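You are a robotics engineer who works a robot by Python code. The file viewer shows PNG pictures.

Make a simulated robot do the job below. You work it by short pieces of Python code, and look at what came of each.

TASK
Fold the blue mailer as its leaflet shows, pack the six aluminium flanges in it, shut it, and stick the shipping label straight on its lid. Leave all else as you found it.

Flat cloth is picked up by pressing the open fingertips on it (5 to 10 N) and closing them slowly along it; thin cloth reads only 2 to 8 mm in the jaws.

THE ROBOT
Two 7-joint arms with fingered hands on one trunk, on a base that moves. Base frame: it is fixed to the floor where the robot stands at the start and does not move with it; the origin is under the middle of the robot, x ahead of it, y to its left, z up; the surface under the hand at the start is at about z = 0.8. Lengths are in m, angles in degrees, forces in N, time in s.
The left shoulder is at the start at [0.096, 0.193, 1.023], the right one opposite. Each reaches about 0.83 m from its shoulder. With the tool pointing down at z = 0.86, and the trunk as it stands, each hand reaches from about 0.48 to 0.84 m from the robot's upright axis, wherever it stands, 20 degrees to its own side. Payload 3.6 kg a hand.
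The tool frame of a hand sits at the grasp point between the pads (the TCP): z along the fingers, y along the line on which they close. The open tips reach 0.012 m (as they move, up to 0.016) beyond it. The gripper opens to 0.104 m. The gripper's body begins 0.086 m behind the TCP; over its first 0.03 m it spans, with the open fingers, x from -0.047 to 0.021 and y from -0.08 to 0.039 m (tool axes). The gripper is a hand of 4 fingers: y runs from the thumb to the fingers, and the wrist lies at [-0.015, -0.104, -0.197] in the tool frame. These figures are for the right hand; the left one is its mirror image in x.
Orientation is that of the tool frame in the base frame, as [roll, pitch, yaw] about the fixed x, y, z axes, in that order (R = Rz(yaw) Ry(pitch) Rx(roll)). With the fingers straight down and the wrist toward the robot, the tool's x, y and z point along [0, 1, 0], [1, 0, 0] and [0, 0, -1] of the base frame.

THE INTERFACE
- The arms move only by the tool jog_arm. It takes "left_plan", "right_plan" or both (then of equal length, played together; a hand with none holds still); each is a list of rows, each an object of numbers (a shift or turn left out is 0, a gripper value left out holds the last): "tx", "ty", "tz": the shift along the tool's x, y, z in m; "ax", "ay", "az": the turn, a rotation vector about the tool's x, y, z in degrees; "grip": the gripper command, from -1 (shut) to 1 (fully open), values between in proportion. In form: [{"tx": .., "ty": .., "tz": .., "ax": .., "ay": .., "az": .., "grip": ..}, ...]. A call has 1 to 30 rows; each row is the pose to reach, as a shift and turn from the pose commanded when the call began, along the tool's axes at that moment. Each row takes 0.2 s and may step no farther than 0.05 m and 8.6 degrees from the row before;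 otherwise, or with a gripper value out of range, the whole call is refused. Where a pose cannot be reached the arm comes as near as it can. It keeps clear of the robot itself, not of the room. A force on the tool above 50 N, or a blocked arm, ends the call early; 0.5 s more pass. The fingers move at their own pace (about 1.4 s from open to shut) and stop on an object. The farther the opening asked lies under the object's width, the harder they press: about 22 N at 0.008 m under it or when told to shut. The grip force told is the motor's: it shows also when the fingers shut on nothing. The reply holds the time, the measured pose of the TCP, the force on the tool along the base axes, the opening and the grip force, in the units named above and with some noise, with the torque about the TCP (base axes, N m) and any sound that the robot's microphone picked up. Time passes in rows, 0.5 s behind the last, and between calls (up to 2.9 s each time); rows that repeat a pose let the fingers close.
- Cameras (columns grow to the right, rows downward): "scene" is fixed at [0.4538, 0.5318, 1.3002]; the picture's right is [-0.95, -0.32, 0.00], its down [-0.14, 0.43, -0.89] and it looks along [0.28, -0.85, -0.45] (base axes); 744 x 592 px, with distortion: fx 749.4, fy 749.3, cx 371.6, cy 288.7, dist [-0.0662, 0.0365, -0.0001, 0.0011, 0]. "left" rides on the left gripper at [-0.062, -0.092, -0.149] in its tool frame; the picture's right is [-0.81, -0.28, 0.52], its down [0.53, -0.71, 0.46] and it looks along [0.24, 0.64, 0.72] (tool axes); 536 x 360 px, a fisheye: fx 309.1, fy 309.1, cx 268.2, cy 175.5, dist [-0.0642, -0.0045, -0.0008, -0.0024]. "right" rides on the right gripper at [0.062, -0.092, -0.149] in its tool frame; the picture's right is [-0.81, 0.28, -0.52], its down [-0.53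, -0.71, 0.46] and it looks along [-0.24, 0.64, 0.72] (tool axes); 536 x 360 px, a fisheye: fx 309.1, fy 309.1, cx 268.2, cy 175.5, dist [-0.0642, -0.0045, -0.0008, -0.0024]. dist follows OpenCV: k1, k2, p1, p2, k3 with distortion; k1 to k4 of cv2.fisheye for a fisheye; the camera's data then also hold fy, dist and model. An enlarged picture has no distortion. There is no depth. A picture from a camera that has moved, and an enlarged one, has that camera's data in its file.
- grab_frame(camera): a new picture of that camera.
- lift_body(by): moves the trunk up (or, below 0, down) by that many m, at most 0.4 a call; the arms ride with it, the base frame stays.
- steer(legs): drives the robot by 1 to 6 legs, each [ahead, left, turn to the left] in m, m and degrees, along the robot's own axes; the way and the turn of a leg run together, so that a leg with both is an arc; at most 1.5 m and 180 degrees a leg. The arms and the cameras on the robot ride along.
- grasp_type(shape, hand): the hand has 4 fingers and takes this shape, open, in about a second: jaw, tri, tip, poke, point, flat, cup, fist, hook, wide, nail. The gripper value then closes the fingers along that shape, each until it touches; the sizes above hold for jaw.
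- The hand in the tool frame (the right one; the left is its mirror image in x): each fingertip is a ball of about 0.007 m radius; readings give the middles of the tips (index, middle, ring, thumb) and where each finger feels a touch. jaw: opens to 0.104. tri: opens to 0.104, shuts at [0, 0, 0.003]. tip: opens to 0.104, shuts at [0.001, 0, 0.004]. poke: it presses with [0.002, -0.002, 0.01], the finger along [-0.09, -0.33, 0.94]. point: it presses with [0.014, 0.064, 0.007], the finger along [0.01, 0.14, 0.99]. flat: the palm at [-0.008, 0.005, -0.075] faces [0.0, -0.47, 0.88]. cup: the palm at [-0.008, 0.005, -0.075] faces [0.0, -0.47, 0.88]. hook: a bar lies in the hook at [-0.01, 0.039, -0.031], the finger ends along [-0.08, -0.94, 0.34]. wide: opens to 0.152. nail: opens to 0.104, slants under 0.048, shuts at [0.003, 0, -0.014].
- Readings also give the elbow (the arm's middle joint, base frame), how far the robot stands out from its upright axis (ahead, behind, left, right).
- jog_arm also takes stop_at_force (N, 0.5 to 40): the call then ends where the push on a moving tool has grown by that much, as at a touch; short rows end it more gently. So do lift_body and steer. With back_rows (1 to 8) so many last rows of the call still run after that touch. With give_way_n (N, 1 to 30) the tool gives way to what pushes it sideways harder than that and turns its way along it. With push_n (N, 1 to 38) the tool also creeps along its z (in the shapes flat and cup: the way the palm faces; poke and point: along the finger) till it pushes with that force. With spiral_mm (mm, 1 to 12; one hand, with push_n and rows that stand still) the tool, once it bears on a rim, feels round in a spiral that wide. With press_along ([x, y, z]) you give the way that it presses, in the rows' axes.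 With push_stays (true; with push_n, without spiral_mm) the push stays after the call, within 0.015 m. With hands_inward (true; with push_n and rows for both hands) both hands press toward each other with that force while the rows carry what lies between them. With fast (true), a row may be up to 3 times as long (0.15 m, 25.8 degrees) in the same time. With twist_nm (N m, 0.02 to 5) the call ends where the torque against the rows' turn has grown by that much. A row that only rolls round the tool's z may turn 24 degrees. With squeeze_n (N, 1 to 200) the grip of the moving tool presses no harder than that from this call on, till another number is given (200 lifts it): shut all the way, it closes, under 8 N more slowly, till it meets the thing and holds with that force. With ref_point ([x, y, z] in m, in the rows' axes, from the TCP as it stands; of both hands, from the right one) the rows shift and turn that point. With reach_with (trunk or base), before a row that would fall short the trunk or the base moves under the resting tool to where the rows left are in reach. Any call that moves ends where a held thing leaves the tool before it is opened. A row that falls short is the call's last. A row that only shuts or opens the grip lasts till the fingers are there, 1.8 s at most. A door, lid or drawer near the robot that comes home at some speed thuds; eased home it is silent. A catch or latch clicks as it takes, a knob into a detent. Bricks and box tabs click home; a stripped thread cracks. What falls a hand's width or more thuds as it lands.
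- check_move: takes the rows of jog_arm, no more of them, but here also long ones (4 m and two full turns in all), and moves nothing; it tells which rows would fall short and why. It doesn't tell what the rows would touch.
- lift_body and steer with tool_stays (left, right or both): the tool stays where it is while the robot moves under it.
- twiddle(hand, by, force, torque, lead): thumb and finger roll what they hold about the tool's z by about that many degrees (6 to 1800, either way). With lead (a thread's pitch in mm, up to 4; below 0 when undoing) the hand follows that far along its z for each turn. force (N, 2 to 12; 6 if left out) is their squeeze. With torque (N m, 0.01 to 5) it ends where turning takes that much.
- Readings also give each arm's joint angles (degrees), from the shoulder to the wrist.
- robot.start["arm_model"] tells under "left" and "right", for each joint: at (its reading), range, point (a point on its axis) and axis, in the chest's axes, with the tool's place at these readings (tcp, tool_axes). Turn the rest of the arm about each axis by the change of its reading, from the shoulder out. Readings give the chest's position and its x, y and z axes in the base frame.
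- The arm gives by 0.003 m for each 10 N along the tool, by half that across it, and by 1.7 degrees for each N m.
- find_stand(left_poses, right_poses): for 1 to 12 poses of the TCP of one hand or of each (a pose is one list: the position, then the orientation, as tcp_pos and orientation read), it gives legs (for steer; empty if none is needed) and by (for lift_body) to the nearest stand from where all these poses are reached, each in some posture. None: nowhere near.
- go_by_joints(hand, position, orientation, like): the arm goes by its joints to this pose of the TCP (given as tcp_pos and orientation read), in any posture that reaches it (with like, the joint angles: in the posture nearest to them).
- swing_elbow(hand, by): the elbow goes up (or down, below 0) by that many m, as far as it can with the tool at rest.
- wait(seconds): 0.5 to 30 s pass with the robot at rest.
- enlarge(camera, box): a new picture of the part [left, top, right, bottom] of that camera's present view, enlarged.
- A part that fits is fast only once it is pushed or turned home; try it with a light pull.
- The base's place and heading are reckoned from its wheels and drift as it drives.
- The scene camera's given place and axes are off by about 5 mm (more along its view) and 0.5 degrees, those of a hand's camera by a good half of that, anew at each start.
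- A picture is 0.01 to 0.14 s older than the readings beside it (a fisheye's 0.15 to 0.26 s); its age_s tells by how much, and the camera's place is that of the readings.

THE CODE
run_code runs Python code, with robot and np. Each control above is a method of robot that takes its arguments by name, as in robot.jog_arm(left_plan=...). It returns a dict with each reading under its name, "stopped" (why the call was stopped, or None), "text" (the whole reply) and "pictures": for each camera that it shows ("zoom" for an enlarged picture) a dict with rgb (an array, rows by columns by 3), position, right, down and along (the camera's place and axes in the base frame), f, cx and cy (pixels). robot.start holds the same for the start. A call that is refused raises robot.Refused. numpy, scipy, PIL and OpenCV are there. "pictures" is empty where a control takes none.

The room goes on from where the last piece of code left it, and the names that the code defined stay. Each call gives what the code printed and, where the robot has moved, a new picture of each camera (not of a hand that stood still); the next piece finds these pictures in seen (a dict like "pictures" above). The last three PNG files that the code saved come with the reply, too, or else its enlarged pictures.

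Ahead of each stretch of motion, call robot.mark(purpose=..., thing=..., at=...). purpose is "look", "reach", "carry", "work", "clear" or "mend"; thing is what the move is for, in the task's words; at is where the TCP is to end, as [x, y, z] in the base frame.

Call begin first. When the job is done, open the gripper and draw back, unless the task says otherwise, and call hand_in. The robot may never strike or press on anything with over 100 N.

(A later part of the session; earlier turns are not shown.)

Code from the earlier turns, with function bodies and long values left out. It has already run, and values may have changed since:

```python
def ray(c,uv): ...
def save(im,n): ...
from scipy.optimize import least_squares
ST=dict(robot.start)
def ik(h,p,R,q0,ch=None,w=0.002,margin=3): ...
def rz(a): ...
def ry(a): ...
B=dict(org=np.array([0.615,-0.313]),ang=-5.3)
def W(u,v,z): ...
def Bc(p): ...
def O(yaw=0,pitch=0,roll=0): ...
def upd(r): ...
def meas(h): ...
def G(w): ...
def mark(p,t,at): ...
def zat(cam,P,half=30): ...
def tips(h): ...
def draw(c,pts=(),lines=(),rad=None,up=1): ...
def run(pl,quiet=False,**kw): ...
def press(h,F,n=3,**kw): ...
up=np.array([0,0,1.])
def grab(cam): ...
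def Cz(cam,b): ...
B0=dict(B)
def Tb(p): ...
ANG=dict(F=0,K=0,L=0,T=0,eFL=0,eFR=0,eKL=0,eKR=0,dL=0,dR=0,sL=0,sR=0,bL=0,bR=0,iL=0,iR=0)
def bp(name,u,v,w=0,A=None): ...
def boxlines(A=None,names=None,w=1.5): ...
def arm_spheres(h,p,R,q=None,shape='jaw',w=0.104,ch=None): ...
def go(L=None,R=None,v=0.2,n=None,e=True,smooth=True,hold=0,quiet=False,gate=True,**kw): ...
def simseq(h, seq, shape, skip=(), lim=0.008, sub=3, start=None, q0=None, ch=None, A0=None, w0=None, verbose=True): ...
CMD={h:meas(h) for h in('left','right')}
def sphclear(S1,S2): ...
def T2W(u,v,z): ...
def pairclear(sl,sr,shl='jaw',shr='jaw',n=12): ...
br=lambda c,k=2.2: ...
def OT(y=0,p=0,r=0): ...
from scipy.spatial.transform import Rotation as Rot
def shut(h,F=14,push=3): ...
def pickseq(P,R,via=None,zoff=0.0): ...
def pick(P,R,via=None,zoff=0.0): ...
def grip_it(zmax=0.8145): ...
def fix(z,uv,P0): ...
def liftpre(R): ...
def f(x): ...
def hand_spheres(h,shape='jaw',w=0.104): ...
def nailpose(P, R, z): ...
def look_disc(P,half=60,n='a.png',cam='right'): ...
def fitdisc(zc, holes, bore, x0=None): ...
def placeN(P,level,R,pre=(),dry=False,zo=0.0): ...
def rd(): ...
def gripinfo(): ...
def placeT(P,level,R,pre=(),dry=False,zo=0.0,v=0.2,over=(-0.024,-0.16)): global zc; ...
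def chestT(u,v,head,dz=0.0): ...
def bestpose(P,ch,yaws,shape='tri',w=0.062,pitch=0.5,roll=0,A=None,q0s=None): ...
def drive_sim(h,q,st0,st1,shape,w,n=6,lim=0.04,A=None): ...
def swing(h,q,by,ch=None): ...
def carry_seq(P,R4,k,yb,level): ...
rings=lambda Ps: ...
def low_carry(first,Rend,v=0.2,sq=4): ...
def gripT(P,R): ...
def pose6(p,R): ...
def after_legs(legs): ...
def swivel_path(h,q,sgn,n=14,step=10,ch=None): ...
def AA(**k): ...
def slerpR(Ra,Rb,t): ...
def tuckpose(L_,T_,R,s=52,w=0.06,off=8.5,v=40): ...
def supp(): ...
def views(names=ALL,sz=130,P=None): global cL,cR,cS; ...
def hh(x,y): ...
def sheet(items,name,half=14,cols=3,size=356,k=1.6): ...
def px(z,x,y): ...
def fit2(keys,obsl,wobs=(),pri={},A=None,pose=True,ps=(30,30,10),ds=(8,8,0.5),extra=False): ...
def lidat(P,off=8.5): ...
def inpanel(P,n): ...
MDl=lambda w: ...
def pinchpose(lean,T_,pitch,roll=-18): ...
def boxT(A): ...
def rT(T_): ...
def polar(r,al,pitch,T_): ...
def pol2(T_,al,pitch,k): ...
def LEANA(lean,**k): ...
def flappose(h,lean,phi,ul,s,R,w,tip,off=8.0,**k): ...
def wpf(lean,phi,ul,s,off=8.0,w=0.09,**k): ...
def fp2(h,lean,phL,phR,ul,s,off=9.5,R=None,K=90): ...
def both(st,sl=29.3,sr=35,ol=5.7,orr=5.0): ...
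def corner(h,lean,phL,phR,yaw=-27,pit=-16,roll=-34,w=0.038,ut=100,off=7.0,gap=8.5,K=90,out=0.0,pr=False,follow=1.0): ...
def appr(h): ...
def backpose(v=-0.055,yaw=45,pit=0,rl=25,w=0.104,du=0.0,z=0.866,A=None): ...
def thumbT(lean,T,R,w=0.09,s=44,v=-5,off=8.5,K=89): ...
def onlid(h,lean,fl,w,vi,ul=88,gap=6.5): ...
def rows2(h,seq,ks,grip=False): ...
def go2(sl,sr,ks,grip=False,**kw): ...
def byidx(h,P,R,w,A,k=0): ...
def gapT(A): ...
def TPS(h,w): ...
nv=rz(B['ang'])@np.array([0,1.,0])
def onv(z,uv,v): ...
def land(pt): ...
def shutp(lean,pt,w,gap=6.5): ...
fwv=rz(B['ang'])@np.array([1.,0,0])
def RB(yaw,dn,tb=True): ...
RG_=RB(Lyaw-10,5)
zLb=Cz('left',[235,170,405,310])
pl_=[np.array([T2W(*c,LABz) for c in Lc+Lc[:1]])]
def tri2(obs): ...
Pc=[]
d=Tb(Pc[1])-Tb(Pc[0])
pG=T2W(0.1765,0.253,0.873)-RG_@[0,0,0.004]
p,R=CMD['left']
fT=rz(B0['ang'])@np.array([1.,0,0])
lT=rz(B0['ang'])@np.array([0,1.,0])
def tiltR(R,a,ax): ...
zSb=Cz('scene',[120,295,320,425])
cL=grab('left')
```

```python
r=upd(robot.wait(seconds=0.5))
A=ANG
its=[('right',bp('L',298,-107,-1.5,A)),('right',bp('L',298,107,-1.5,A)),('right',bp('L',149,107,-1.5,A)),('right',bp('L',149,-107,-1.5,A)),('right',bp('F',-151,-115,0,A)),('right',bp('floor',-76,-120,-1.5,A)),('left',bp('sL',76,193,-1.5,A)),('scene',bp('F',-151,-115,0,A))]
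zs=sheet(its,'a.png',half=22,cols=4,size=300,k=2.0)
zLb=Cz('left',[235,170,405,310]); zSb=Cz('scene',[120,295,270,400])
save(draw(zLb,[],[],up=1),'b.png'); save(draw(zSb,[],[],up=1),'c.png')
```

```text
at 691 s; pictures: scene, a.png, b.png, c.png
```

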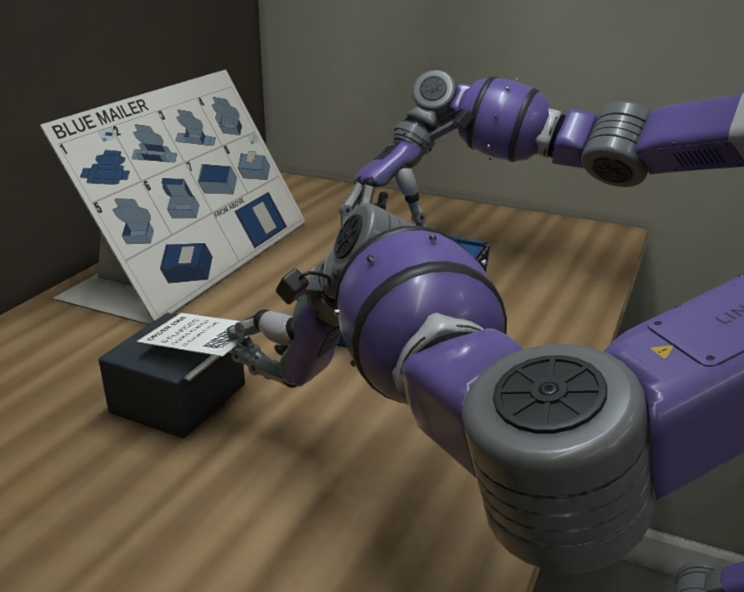

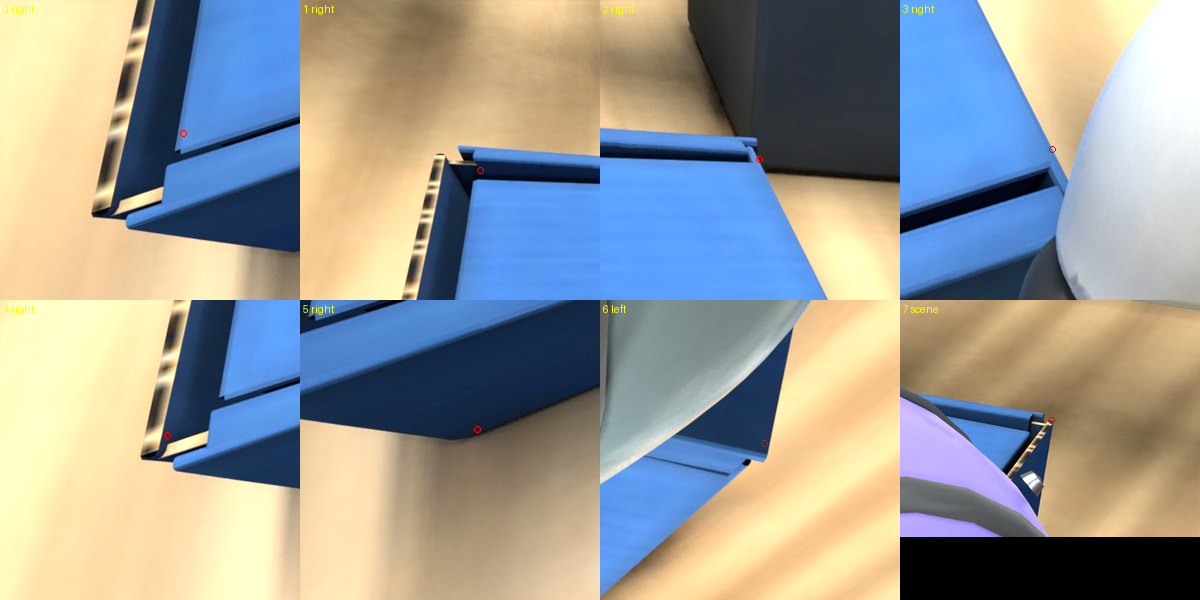

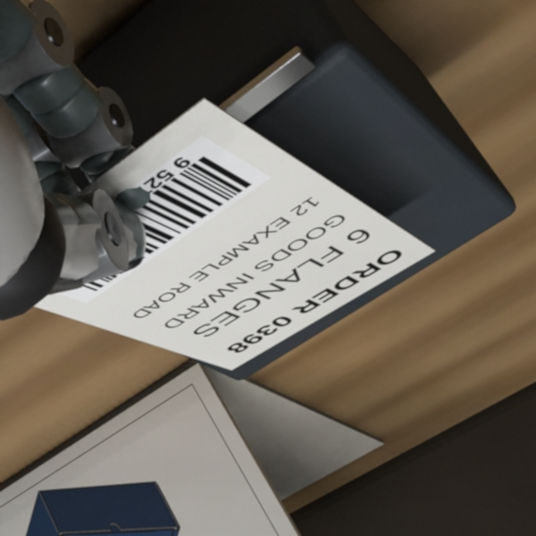

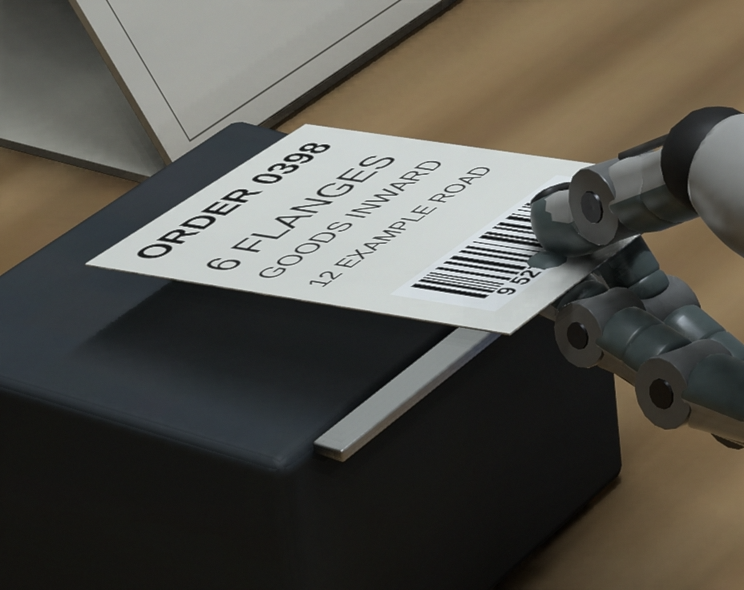

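```python
pts=[(0,178,150,'L',(299,-107,-1)),(1,473,181,'L',(299,107,-1.5)),(2,758,162,'L',(149,107,-1.5)),(3,1052,162,'L',(149,-107,-1.5)),(0,101,211,'F',(-151,-115,0)),(1,441,156,'F',(-151,115,0)),(5,455,439,'floor',(-76,-120,-1.5)),(6,767,459,'sL',(76,193,-1.5)),(7,1050,420,'F',(-151,-115,0))]
obs=[(zs[i],px(zs[i],x,y),n,q) for i,x,y,n,q in pts]
A=dict(ANG); fit2(['K','L','F','kz'],obs,A=A,pri={'K':(90,2),'F':(86,2),'kz':(-1,1)},ps=(6,6,2),ds=(2,2,.2)); print(' lean',round(A['L']+A['K']-90,1)); ANG.update(A)
print('lid top',Bc(bp('L',151.5,0,-1.5)).round(4),Bc(bp('L',298,0,-1.5)).round(4))
LW,LL=0.076,0.1145
LC=np.array([[-LL/2,LW/2,0],[LL/2,LW/2,0],[LL/2,-LW/2,0],[-LL/2,-LW/2,0]])  # near-left, far-left, far-right, near-right
def fitlab(obs,c0,R0):
    def f(x):
        R=Rot.from_rotvec(x[3:]).as_matrix()@R0; return np.concatenate([np.cross(c0+x[:3]+R@LC[k]-c['position'],ray(c,uv))*1000 for c,uv,k in obs])
    s=least_squares(f,np.zeros(6)); print('res',np.linalg.norm(s.fun.reshape(-1,3),axis=1).round(1)); return c0+s.x[:3],Rot.from_rotvec(s.x[3:]).as_matrix()@R0
sc=1.0*(1488/200)/(744/150)  # scale of the earlier scene offset
oL=[(zLb,(x+1.5,y-12.5),k) for x,y,k in[(205,98,0),(435,251,1),(231,370,2)]]; oS=[(zSb,(x+1.3,y-11.3),k) for x,y,k in[(510,333,0),(85,264,1),(305,125,2)]]
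cl,Rl=fitlab(oL+oS,T2W(0.21,0.25,0.9),rz(B0['ang']))
p,R=meas('left'); LT=(R.T@(cl-p),R.T@Rl)
print(Tb(cl).round(4),Rot.from_matrix(rz(-B0['ang'])@Rl).as_euler('ZYX',degrees=True).round(2)); print('pinch in label',(Rl.T@(np.mean([tips('left')[i] for i in(0,1,3,3)],0)-cl)*1000).round(1))
```

```text
{'K': 91.0, 'L': 91.1, 'F': 85.6, 'kz': -0.8} pose [ 0.6943 -0.3717] -5.84 moved [-0.6 -1.8 -0.2] soff [-0.0088 -0.0029 -0.0002] extra [0. 0.] res mm [0.5 0.8 0.1 0.3 0.7 1.3 3.3 3.4 0.6]
 lean 92.2
lid top [ 0.0723 -0.      0.8769] [-0.0741 -0.      0.8714]
res [0.2 0.6 1.  0.2 0.6 1. ]
[0.2102 0.2506 0.8968] [-1.45  6.54  1.86]
pinch in label [-48.1   0.8   1.5]
at 691 s; pictures: none, as the robot has not moved
```

```python
ZL=0.8787; UF=0.0562; VC=-0.020
def labpose(tilt,dz=0.0,du=0.0,dv=0.0,dyaw=0.0):
    Rw=rz(B['ang']+dyaw)@ry(tilt); c=W(UF+du,VC+dv,ZL+dz)-Rw@[LL/2,0,0]; R=Rw@LT[1].T; return c-R@LT[0],R
print(ry(10)@[1,0,0])
pH,RH=labpose(17,0.012); pT,RTt=labpose(17)
print(Bc(pH).round(4))
cL_=[(CMD['left'][0]+up*0.02-fT*0.03-lT*0.02,slerpR(CMD['left'][1],RH,.15),0.,ANG),(W(-0.025,0.14,0.945),slerpR(CMD['left'][1],RH,.65),0.,ANG),(pH+up*0.008+nv*0.04,RH,0.,ANG),(pH,RH,0.,ANG)]
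qH,_,_=simseq('left',cL_+[(pT,RTt,0.,ANG)],'tri',w0=0.,lim=0.012)
S2,_=arm_spheres('left',pT,RTt,qH,'tri',0.0); fR=np.array(ST['right_fingertips']); qR=np.array(ST['right_joint angles'],float)
for o in[(48,-6,-4),(48,-6,18),(60,-6,-3),(70,-5,-3),(60,-8,10)]:
    R=O(*o); tp=fR@R.T; k=int(np.argmin(tp[:2,2])); p=W(UF-0.009,VC-0.003,0.892)-tp[k]
    q,e,_=ik('right',p,R,qR); S,t=arm_spheres('right',p,R,q,'tri',.104)
    print(o,k,'%.3f'%e,q.round(0).astype(int).tolist(),[(Bc(p+x)*1000).round(0).tolist() for x in tp[[0,1,3]]],'pair',round(1000*sphclear(S,S2)),'cam',Bc(p+R@[.062,-.092,-.149]).round(3))
```

```text
[ 0.9848  0.     -0.1736]
[-0.0463 -0.0182  0.923 ]
left ikerr 0.0000 [103, 0, -81, 97, 41, -92, -98] {}
(48, -6, -4) 0 0.000 [84, 39, -35, 91, 64, -86, -18] [[47.0, -23.0, 892.0], [61.0, -34.0, 893.0], [-24.0, -116.0, 906.0]] pair 50 cam [-0.09  -0.08   1.055]
(48, -6, 18) 1 0.000 [87, 36, -33, 75, 80, -91, -17] [[34.0, -12.0, 898.0], [47.0, -23.0, 892.0], [-37.0, -105.0, 908.0]] pair 62 cam [-0.057 -0.109  1.074]
(60, -6, -3) 0 0.000 [88, 37, -36, 82, 72, -87, -34] [[47.0, -23.0, 892.0], [63.0, -31.0, 893.0], [-3.0, -129.0, 906.0]] pair 72 cam [-0.073 -0.109  1.056]
(70, -5, -3) 0 0.000 [90, 35, -36, 73, 76, -89, -48] [[47.0, -23.0, 892.0], [64.0, -28.0, 893.0], [16.0, -136.0, 904.0]] pair 72 cam [-0.057 -0.131  1.054]
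(60, -8, 10) 1 0.000 [91, 34, -36, 72, 78, -94, -31] [[32.0, -15.0, 895.0], [47.0, -23.0, 892.0], [-18.0, -120.0, 911.0]] pair 63 cam [-0.054 -0.112  1.074]
at 691 s; pictures: none, as the robot has not moved
```

```python
RP=O(52,-7,18); pP=W(UF-0.014,VC-0.005,0.918)-RP@fR[1]
pR,RR_=CMD['right']
cR_=[(pR+up*0.035-fwv*0.003,slerpR(RR_,RP,.4),.104,ANG),(pP*.65+pR*.35+up*0.022,slerpR(RR_,RP,.8),.104,ANG),(pP,RP,.104,ANG)]
simseq('right',cR_,'tri',lim=0.012); print(pairclear(cL_,cR_,'tri','tri'))
mark('carry','shipping label',pT)
r=go(L=[x[:2] for x in cL_],R=[x[:2] for x in cR_],v=0.13,hold=1)
def labnow():
    p,R=meas('left'); return p+R@LT[0],R@LT[1]
def lablines(c,Rl): P=c+LC@Rl.T; return [np.vstack([P,P[:1]])]
tgt=lablines(W(UF-LL/2,VC,ZL),rz(B['ang']))
cR=grab('right'); cL=grab('left')
save(draw(cR,[],boxlines(ANG,['L','F'])+lablines(*labnow()),up=2),'a.png'); save(draw(cL,[],boxlines(ANG,['L','F'])+lablines(*labnow()),up=2),'b.png')
```

```text
right ikerr 0.0000 [91, 35, -33, 73, 82, -96, -20] {}
[327, 318, 303, 283, 258, 229, 199, 165, 130, 99, 70, 46]
L uvz [-47.2 -18.8 922.9] ypr [-177.3  -68.7   12.5] F [0.1 0.1 0.2] w 0.0 gf 9.6 q [104, 0, -79, 98, 42, -94, -98] elb [-0.2   0.29  1.04]
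R uvz [  1.7 -68.1 932.6] ypr [51.7 -7.  18.1] F [-0.1  0.5  0.4] w 0.1031 gf 0.1 q [92, 36, -34, 73, 83, -96, -19] elb [-0.25 -0.23  1.02]
  t | 694.9 | left_touch: [[-0.008, -0.001, 0.0037], [0.009, -0.0016, 0.0022], -, [-0.0007, -0.0024, 0.0027]] | left joints allow a turn about the tool's z of: [80.0, -140.0] | right joints allow a turn about the tool's z of: [160.0, -50.0]
at 695 s; pictures: scene, right, left, a.png, b.png
```

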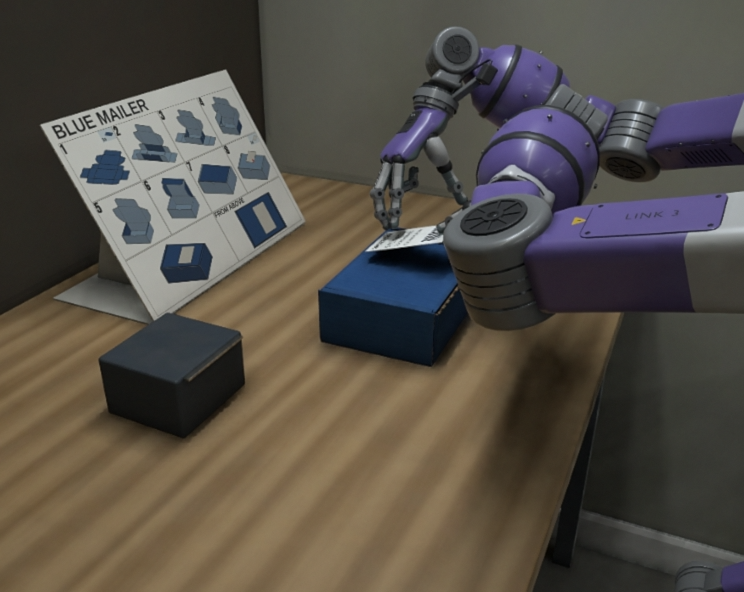

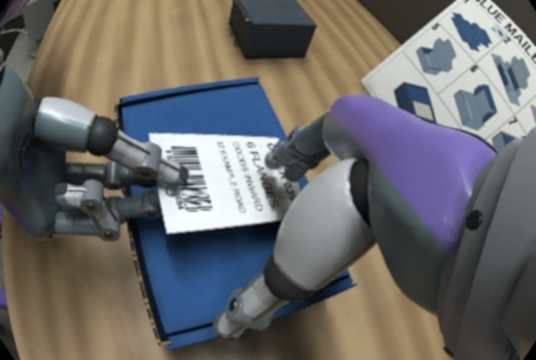

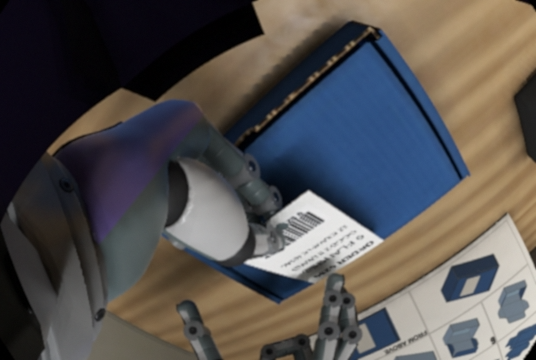

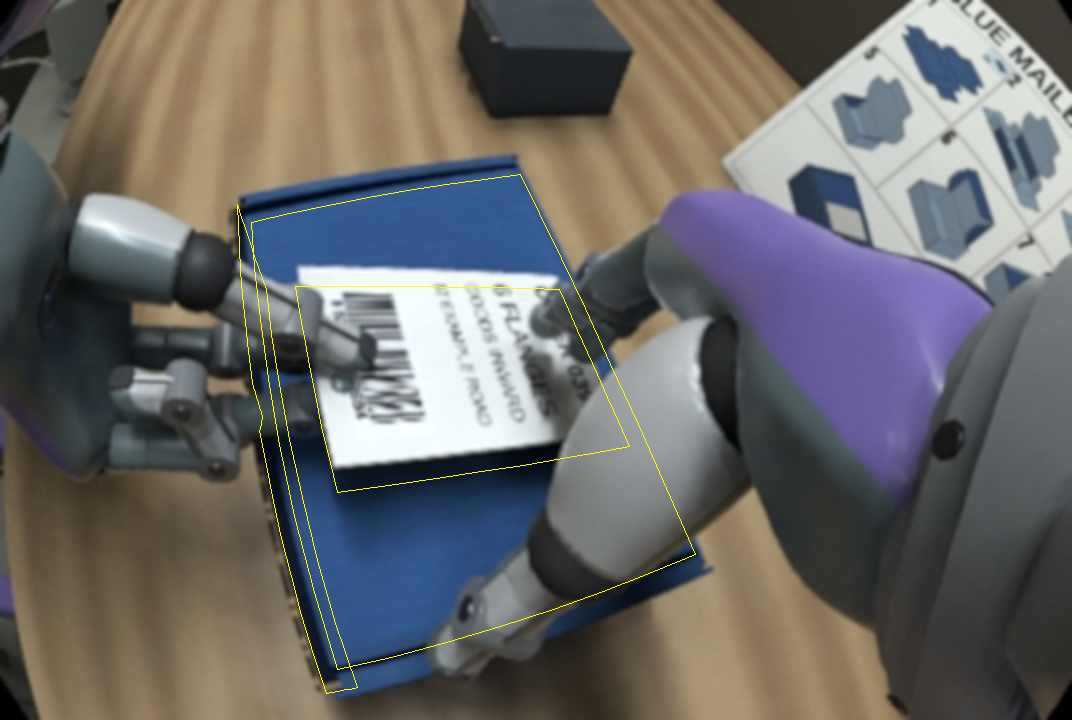

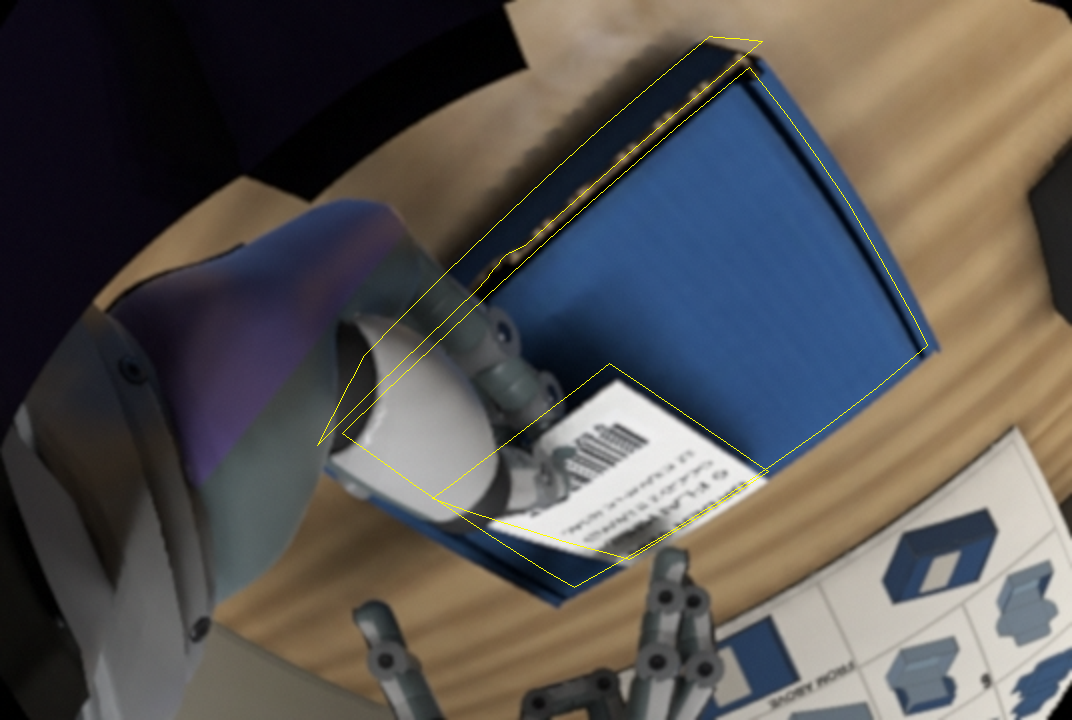

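```python
c,Rl=labnow(); P=c+LC@Rl.T; A=ANG; o5=nv*0.004
its=[('right',P[0]+o5),('right',P[1]+o5),('right',P[3]+o5),('right',bp('L',299,107,-1.5)),('right',bp('L',149,107,-1.5)),('right',bp('L',299,-107,-1.5)),('right',bp('L',149,-107,-1.5)),
('left',P[0]),('left',P[1]),('left',P[2]),('left',bp('L',299,107,-1.5)),('left',bp('L',149,107,-1.5)),('left',bp('L',149,-107,-1.5)),('scene',P[1]),('scene',bp('L',149,107,-1.5)),('scene',bp('L',299,107,-1.5))]
zs=sheet(its,'a.png',half=18,cols=4,size=300,k=1.5)
```

```text
at 695 s; pictures: a.png
```

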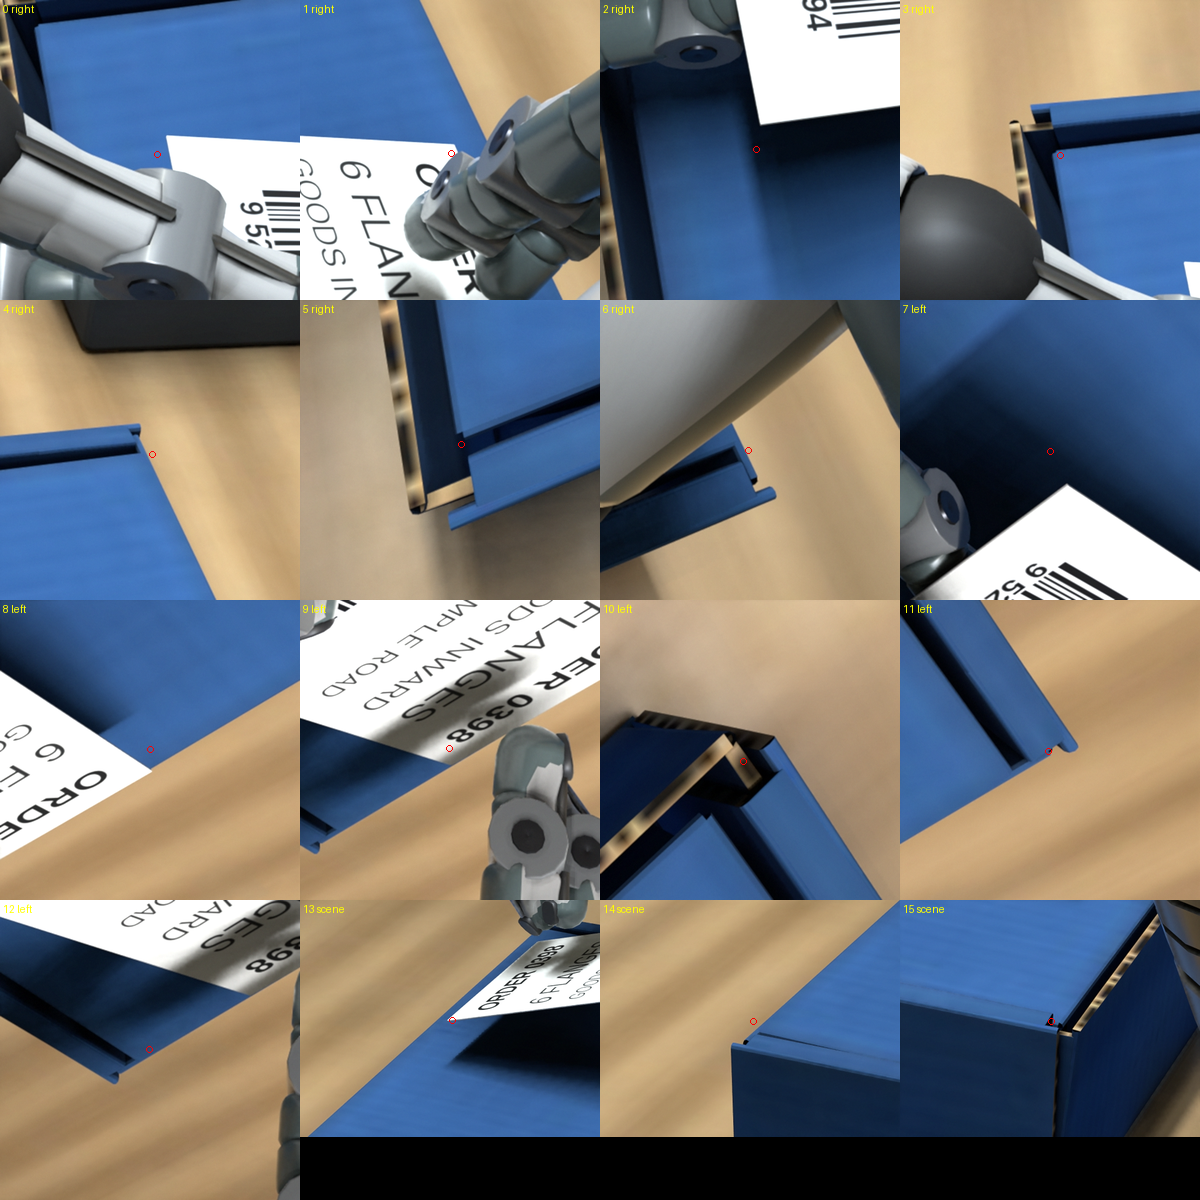

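```python
bo=[(3,1055,153,'L',(299,107,-1.5)),(4,144,456,'L',(149,107,-1.5)),(5,459,433,'L',(299,-107,-1)),(6,741,449,'L',(149,-107,-1.5)),(4,139,427,'sL',(76,193,-1)),(6,774,493,'sR',(76,-193,-1)),(3,1015,124,'F',(-151,115,0)),(5,417,510,'F',(-151,-115,0)),(3,1032,107,'sL',(-76,193,-1)),(5,452,524,'sR',(-76,-193,-1)),
(10,706,814,'L',(299,107,-1.5)),(11,1012,772,'L',(149,107,-1.5)),(12,133,1060,'L',(149,-107,-1.5)),(10,728,738,'F',(-151,115,0)),(11,1075,749,'sL',(76,193,-1)),(12,116,1081,'sR',(76,-193,-1)),(10,774,739,'sL',(-76,193,-1)),
(14,758,1033,'L',(149,107,-1.5)),(14,733,1045,'sL',(76,193,-1)),(15,1072,1033,'F',(-151,115,0))]
lo=[(0,167,136,0),(1,455,145,1),(2,760,124,3),(7,1067,485,0),(8,152,771,1),(9,451,763,2),(13,448,1020,1)]
def bundle(bo,lo,zs,c0,R0,flat=False):
    cams=['right','left','scene']; keys=['K','L','F','kz','ext','sL','sR']; k0=np.array([ANG[k] for k in keys],float)
    def f(x):
        A=dict(ANG); A.update(zip(keys,k0+x[24:31])); T=boxT(A); R=Rot.from_rotvec(x[3:6]/57.3).as_matrix()@R0; c=c0+x[:3]/1000; r=[]
        def res(i,xx,yy,P):
            z=zs[i]; j=cams.index(z['cam']); e=x[6+6*j:12+6*j]; d=Rot.from_rotvec(e[3:]/57.3).apply(ray(z,px(z,xx,yy))); return np.cross(P-z['position']-e[:3]/1000,d)*1000
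        for i,xx,yy,n,q in bo: r+=list(res(i,xx,yy,(T[n]@np.r_[np.array(q)/1000,1])[:3])/0.7)
        for i,xx,yy,k in lo: r+=list(res(i,xx,yy,c+R@(LC[k]*[1+x[31]/114,1,1]))/0.3)
        r+=list(x[6:24]/np.tile([3,3,3,.6,.6,.6],3))+list(x[24:31]/[2,2,2,1,1,1.5,1.5])+[x[31]/1.0]
        return np.array(r)
    s=least_squares(f,np.zeros(32),loss='soft_l1',f_scale=1.5); x=s.x; r=s.fun
    print('res box',(np.linalg.norm(r[:3*len(bo)].reshape(-1,3),axis=1)*.7).round(1),'label',(np.linalg.norm(r[3*len(bo):3*(len(bo)+len(lo))].reshape(-1,3),axis=1)*.3).round(1))
    A=dict(ANG); A.update(zip(keys,k0+x[24:31])); print({k:round(A[k],1) for k in keys},'cams',x[6:24].reshape(3,6).round(1).tolist(),'len',x[31].round(1))
    R=Rot.from_rotvec(x[3:6]/57.3).as_matrix()@R0; c=c0+x[:3]/1000
    print('label corners',[(Bc(c+R@q)*1000).round(1).tolist() for q in LC],'ypr',Rot.from_matrix(rz(-B['ang'])@R).as_euler('ZYX',degrees=True).round(2))
    print('lid top',(Bc(bp('L',149,0,-1.5,A))*1000).round(1),(Bc(bp('L',299,0,-1.5,A))*1000).round(1))
    return c,R,A
c0,R0=labnow(); print('predicted',[(Bc(c0+R0@q)*1000).round(1).tolist() for q in LC])
cm,Rm,Am=bundle(bo,lo,zs,c0,R0)
```

```text
predicted [[-54.2, 17.3, 924.1], [55.4, 17.3, 890.8], [55.3, -58.7, 890.8], [-54.2, -58.7, 924.1]]
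res box [0.3 0.5 1.  0.7 0.9 0.9 0.4 0.6 2.2 1.5 0.3 0.2 1.5 0.7 1.6 0.7 1.5 1.3 0.8 0.6] label [0.3 0.2 0.3 0.1 0.1 0.2 0.4]
{'K': np.float64(91.1), 'L': np.float64(90.2), 'F': np.float64(85.1), 'kz': np.float64(-2.6), 'ext': np.float64(2.5), 'sL': np.float64(90.3), 'sR': np.float64(91.2)} cams [[0.6, -1.7, -0.1, 0.2, 0.1, -0.2], [-0.6, 8.0, 1.4, 0.1, 0.3, -0.3], [0.5, -4.9, 1.0, 0.1, 0.2, 0.2]] len -0.9
label corners [[-51.5, 23.2, 926.2], [57.8, 21.5, 892.1], [56.4, -54.5, 891.5], [-52.9, -52.8, 925.6]] ypr [-0.87 17.31  0.46]
lid top [ 74.6   0.  875.2] [-75.4   0.  871.9]
at 695 s; pictures: none, as the robot has not moved
```

```python
ANG.update({k:float(v) for k,v in Am.items()})
fwv=rz(B['ang'])@np.array([1.,0,0]); nv=rz(B['ang'])@np.array([0,1.,0])
def adjust(du,dv,dz,dyaw):
    p,R=CMD['left']; c=p+R@LT[0]; e=c+R@LT[1]@[LL/2,0,0]; Rz=rz(dyaw)
    return e+Rz@(p-e)+fwv*du+nv*dv+up*dz,Rz@R
pa,Ra=adjust(-0.0012,-0.0035,-0.008,0.87); pb,Rb=adjust(-0.0012,-0.0035,-0.0155,0.87)
pP=W(UF-0.014,VC-0.005,0.893)-RP@fR[1]; pR=CMD['right'][0]
mark('carry','shipping label',pb)
r=go2([(pa,Ra),(pb,Rb),(pb,Rb)],[((pR+pP)/2,RP),(pP,RP),(pP,RP)],[2,3,1])
c,Rl=labnow(); c=c+(cm-c0); P=c+LC@Rl.T
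its=[('right',P[0]),('right',P[1]),('right',P[3]),('right',bp('L',299,107,-1.5)),('right',bp('L',149,107,-1.5)),('right',bp('L',299,-107,-1.5)),('right',bp('L',149,-107,-1.5)),
('left',P[0]-nv*.008),('left',P[1]-nv*.008),('left',P[2]-nv*.008),('left',bp('L',299,99,-1.5)),('left',bp('L',149,99,-1.5)),('left',bp('L',149,-115,-1.5)),('scene',P[1]+nv*.005),('scene',bp('L',149,112,-1.5)),('scene',bp('L',299,112,-1.5))]
zs=sheet(its,'a.png',half=18,cols=4,size=300,k=1.5)
```

```text
Traceback (most recent call last):
  File "code345", line 9, in <module>
    r=go2([(pa,Ra),(pb,Rb),(pb,Rb)],[((pR+pP)/2,RP),(pP,RP),(pP,RP)],[2,3,1])
  File "code311", line 8, in go2
    if sl: pl['left_plan']=rows2('left',sl,ks,grip)
                           ~~~~~^^^^^^^^^^^^^^^^^^^
  File "code311", line 4, in rows2
    ss=np.arange(1,n+1,dtype=float); fp=PchipInterpolator(s,P,axis=0); fr=Slerp(s,rot); gs=[GR[h]]+[G(x[2]) for x in seq]
                                                                                                      ~^^^
IndexError: tuple index out of range
at 695 s; pictures: none, as the robot has not moved
```

```python
mark('carry','shipping label',pb)
r=go2([(pa,Ra,0),(pb,Rb,0),(pb,Rb,0)],[((pR+pP)/2,RP,.104),(pP,RP,.104),(pP,RP,.104)],[2,3,1])
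c,Rl=labnow(); c=c+(cm-c0); P=c+LC@Rl.T
its=[('right',P[0]),('right',P[1]),('right',P[3]),('right',bp('L',299,107,-1.5)),('right',bp('L',149,107,-1.5)),('right',bp('L',299,-107,-1.5)),('right',bp('L',149,-107,-1.5)),
('left',P[0]-nv*.008),('left',P[1]-nv*.008),('left',P[2]-nv*.008),('left',bp('L',299,99,-1.5)),('left',bp('L',149,99,-1.5)),('left',bp('L',149,-115,-1.5)),('scene',P[1]+nv*.005),('scene',bp('L',149,112,-1.5)),('scene',bp('L',299,112,-1.5))]
zs=sheet(its,'a.png',half=18,cols=4,size=300,k=1.5)
```

```text
L uvz [-47.9 -23.5 907.6] ypr [-176.4  -68.6   12.7] F [0.7 0.6 0.4] w 0.0 gf 9.9 q [102, -1, -81, 96, 40, -93, -97] elb [-0.2   0.28  1.03]
R uvz [ -0.1 -66.9 907.5] ypr [51.8 -6.9 18.1] F [ 0.2 -0.3 -0.2] w 0.1031 gf 0.1 q [89, 36, -34, 73, 82, -94, -21] elb [-0.26 -0.23  1.01]
  t | 696.3 | left_touch: [[-0.0092, -0.0013, 0.0035], [0.0089, -0.0004, 0.0022], -, [0.0002, -0.0023, 0.0025]] | left joints allow a turn about the tool's z of: [80.0, -140.0] | right joints allow a turn about the tool's z of: [160.0, -40.0]
at 696 s; pictures: scene, right, left, a.png
```

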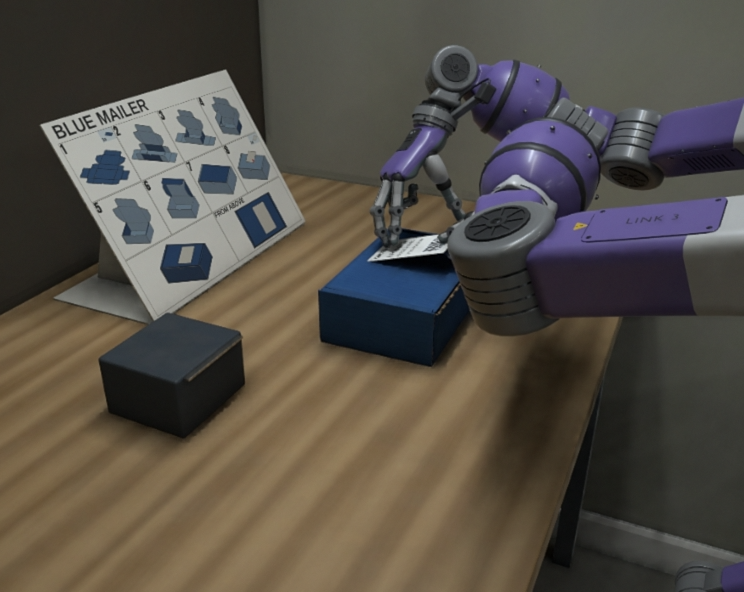

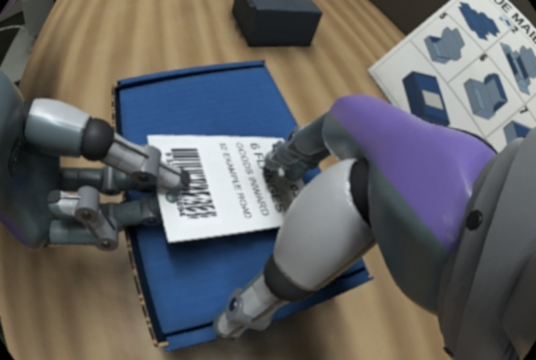

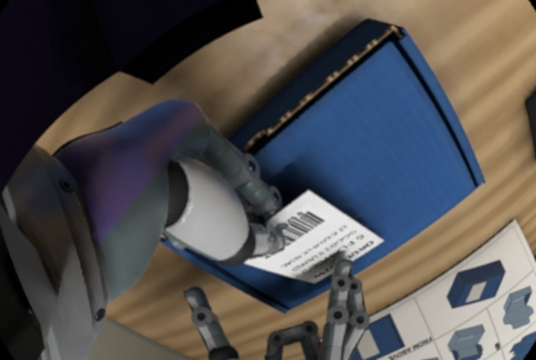

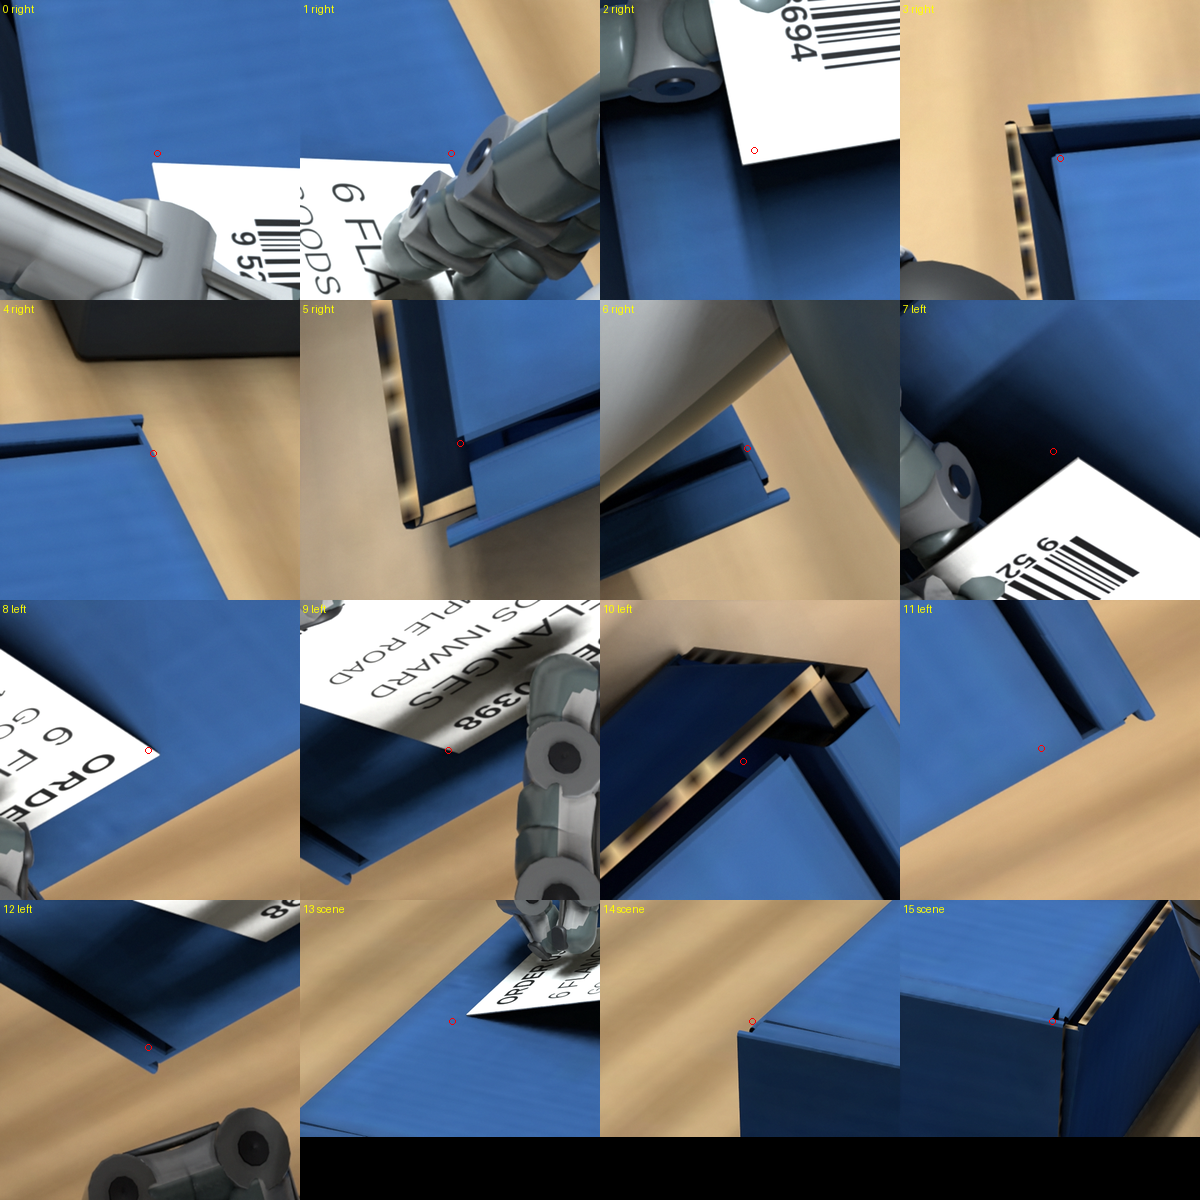

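```python
bo=[(3,1052,156,'L',(299,107,-1.5)),(4,147,445,'L',(149,107,-1.5)),(5,458,437,'L',(299,-107,-1)),(6,745,442,'L',(149,-107,-1.5)),(4,142,418,'sL',(76,193,-1)),(6,788,494,'sR',(76,-193,-1)),(3,1011,125,'F',(-151,115,0)),(5,410,524,'F',(-151,-115,0)),(3,1029,108,'sL',(-76,193,-1)),(5,450,539,'sR',(-76,-193,-1)),
(10,782,756,'L',(299,107,-1.5)),(11,1083,739,'L',(149,107,-1.5)),(12,174,1050,'L',(149,-107,-1.5)),(10,813,669,'F',(-151,115,0)),(11,1152,716,'sL',(76,193,-1)),(12,156,1071,'sR',(76,-193,-1)),(10,865,674,'sL',(-76,193,-1)),
(14,765,1021,'L',(149,107,-1.5)),(14,739,1033,'sL',(76,193,-1)),(15,1078,1027,'F',(-151,115,0))]
lo=[(0,152,163,0),(1,450,164,1),(2,742,165,3),(7,1078,458,0),(8,160,755,1),(9,459,753,2),(13,466,1015,1)]
c0,R0=labnow(); cm,Rm,Am=bundle(bo,lo,zs,c0,R0); print([(Bc(t)*1000).round(1).tolist() for t in tips('right')],[(Bc(t)*1000).round(1).tolist() for t in tips('left')])
```

```text
res box [0.3 0.5 0.8 0.2 1.2 0.9 0.6 0.5 2.1 1.6 0.7 0.6 0.8 0.5 0.9 1.3 1.1 1.  0.1 1.2] label [0.1 0.2 0.1 0.1 0.2 0.1 0.3]
{'K': np.float64(91.2), 'L': np.float64(89.8), 'F': np.float64(85.0), 'kz': np.float64(-2.8), 'ext': np.float64(2.6), 'sL': np.float64(90.5), 'sR': np.float64(91.3)} cams [[1.8, -1.1, -1.1, 0.2, 0.4, -0.3], [-1.5, 4.8, -0.2, 0.0, 0.3, -0.6], [2.9, -1.9, 1.5, 0.1, -0.1, -0.2]] len -0.7
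label corners [[-53.5, 15.1, 909.7], [55.9, 14.5, 875.7], [55.5, -61.5, 875.8], [-53.8, -60.9, 909.8]] ypr [-0.3  17.26 -0.09]
lid top [ 74.3   0.  874.9] [-75.6   0.  872.2]
[[28.3, -15.2, 900.4], [41.7, -25.5, 894.6], [30.5, -93.0, 952.7], [-36.9, -112.9, 912.8]] [[-44.3, -14.9, 902.9], [-48.0, -33.8, 903.1], [-111.3, -37.7, 937.2], [-42.3, -23.8, 913.4]]
at 696 s; pictures: none, as the robot has not moved
```

```python
pa,Ra=adjust(0.0,0.003,0.0,0.3); pb,Rb=adjust(0.0,0.003,-0.001,0.3)
pP=W(UF-0.015,VC-0.003,0.888)-RP@fR[1]; pR=CMD['right'][0]
mark('carry','shipping label',pb)
r=go2([(pa,Ra,0),(pb,Rb,0),(pb,Rb,0)],[(pR*.6+pP*.4,RP,.104),(pP,RP,.104),(pP,RP,.104)],[1,1,1])
print([(Bc(t)*1000).round(1).tolist() for t in tips('left')])
mark('work','shipping label',pP-up*0.004)
r=press('right',3.5,n=4,push_stays=True)
print([(Bc(t)*1000).round(1).tolist() for t in tips('right')],ST['left_contact_force'])
zr=zat('right',W(0.0,-0.02,0.885),110); zl=zat('left',W(0.02,-0.028,0.885),90); zsn=zat('scene',W(0.02,-0.02,0.89),55)
save(draw(zr,[],tgt,up=2),'a.png'); save(draw(zl,[],[],up=1),'b.png'); save(br(zsn,1.2),'c.png')
```

```text
L uvz [-49.7 -22.6 906.8] ypr [-175.8  -68.7   12.8] F [-0.7  0.3  0.3] w 0.0 gf 10.2 q [102, -1, -81, 96, 40, -93, -97] elb [-0.2   0.28  1.03]
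R uvz [  0.1 -65.7 903.1] ypr [51.7 -6.8 18.1] F [-0.3 -1.   1.8] w 0.1031 gf 0.0 q [89, 36, -34, 73, 82, -93, -21] elb [-0.26 -0.23  1.01]
  t | 697.0 | left_touch: [[-0.0073, -0.0002, 0.0024], [0.0088, -0.0015, 0.0025], -, [0.0004, -0.0021, 0.003]] | right_touch: [-, [-0.0129, 0.0621, 0.0128], -, -] | left joints allow a turn about the tool's z of: [80.0, -140.0] | right joints allow a turn about the tool's z of: [160.0, -40.0]
[[-46.1, -13.9, 902.1], [-49.7, -32.9, 902.3], [-113.0, -37.4, 936.3], [-44.1, -22.8, 912.6]]
R uvz [  0.  -66.3 902.9] ypr [51.8 -6.7 17.9] F [ 0.9 -0.1  3.4] w 0.103 gf 0.0 q [88, 36, -34, 73, 82, -93, -21] elb [-0.26 -0.24  1.01]
  t | 698.3 | left_mean force: [-0.62, 0.11, -0.17] | left_touch: [[-0.0078, -0.0012, 0.0039], [0.0097, -0.0015, 0.0023], -, [-0.0004, -0.002, 0.0039]] | right_mean force: [0.68, -0.4, 2.73] | right_still pressing with: 3.5 | right_touch: [-, [-0.0134, 0.0619, 0.0111], -, -] | right joints allow a turn about the tool's z of: [160.0, -40.0]
[[28.5, -14.6, 896.0], [42.9, -25.0, 889.2], [30.4, -92.5, 948.3], [-36.8, -112.3, 907.9]] [-0.8, -0.9, -0.3]
at 698 s; pictures: scene, right, a.png, b.png, c.png
```

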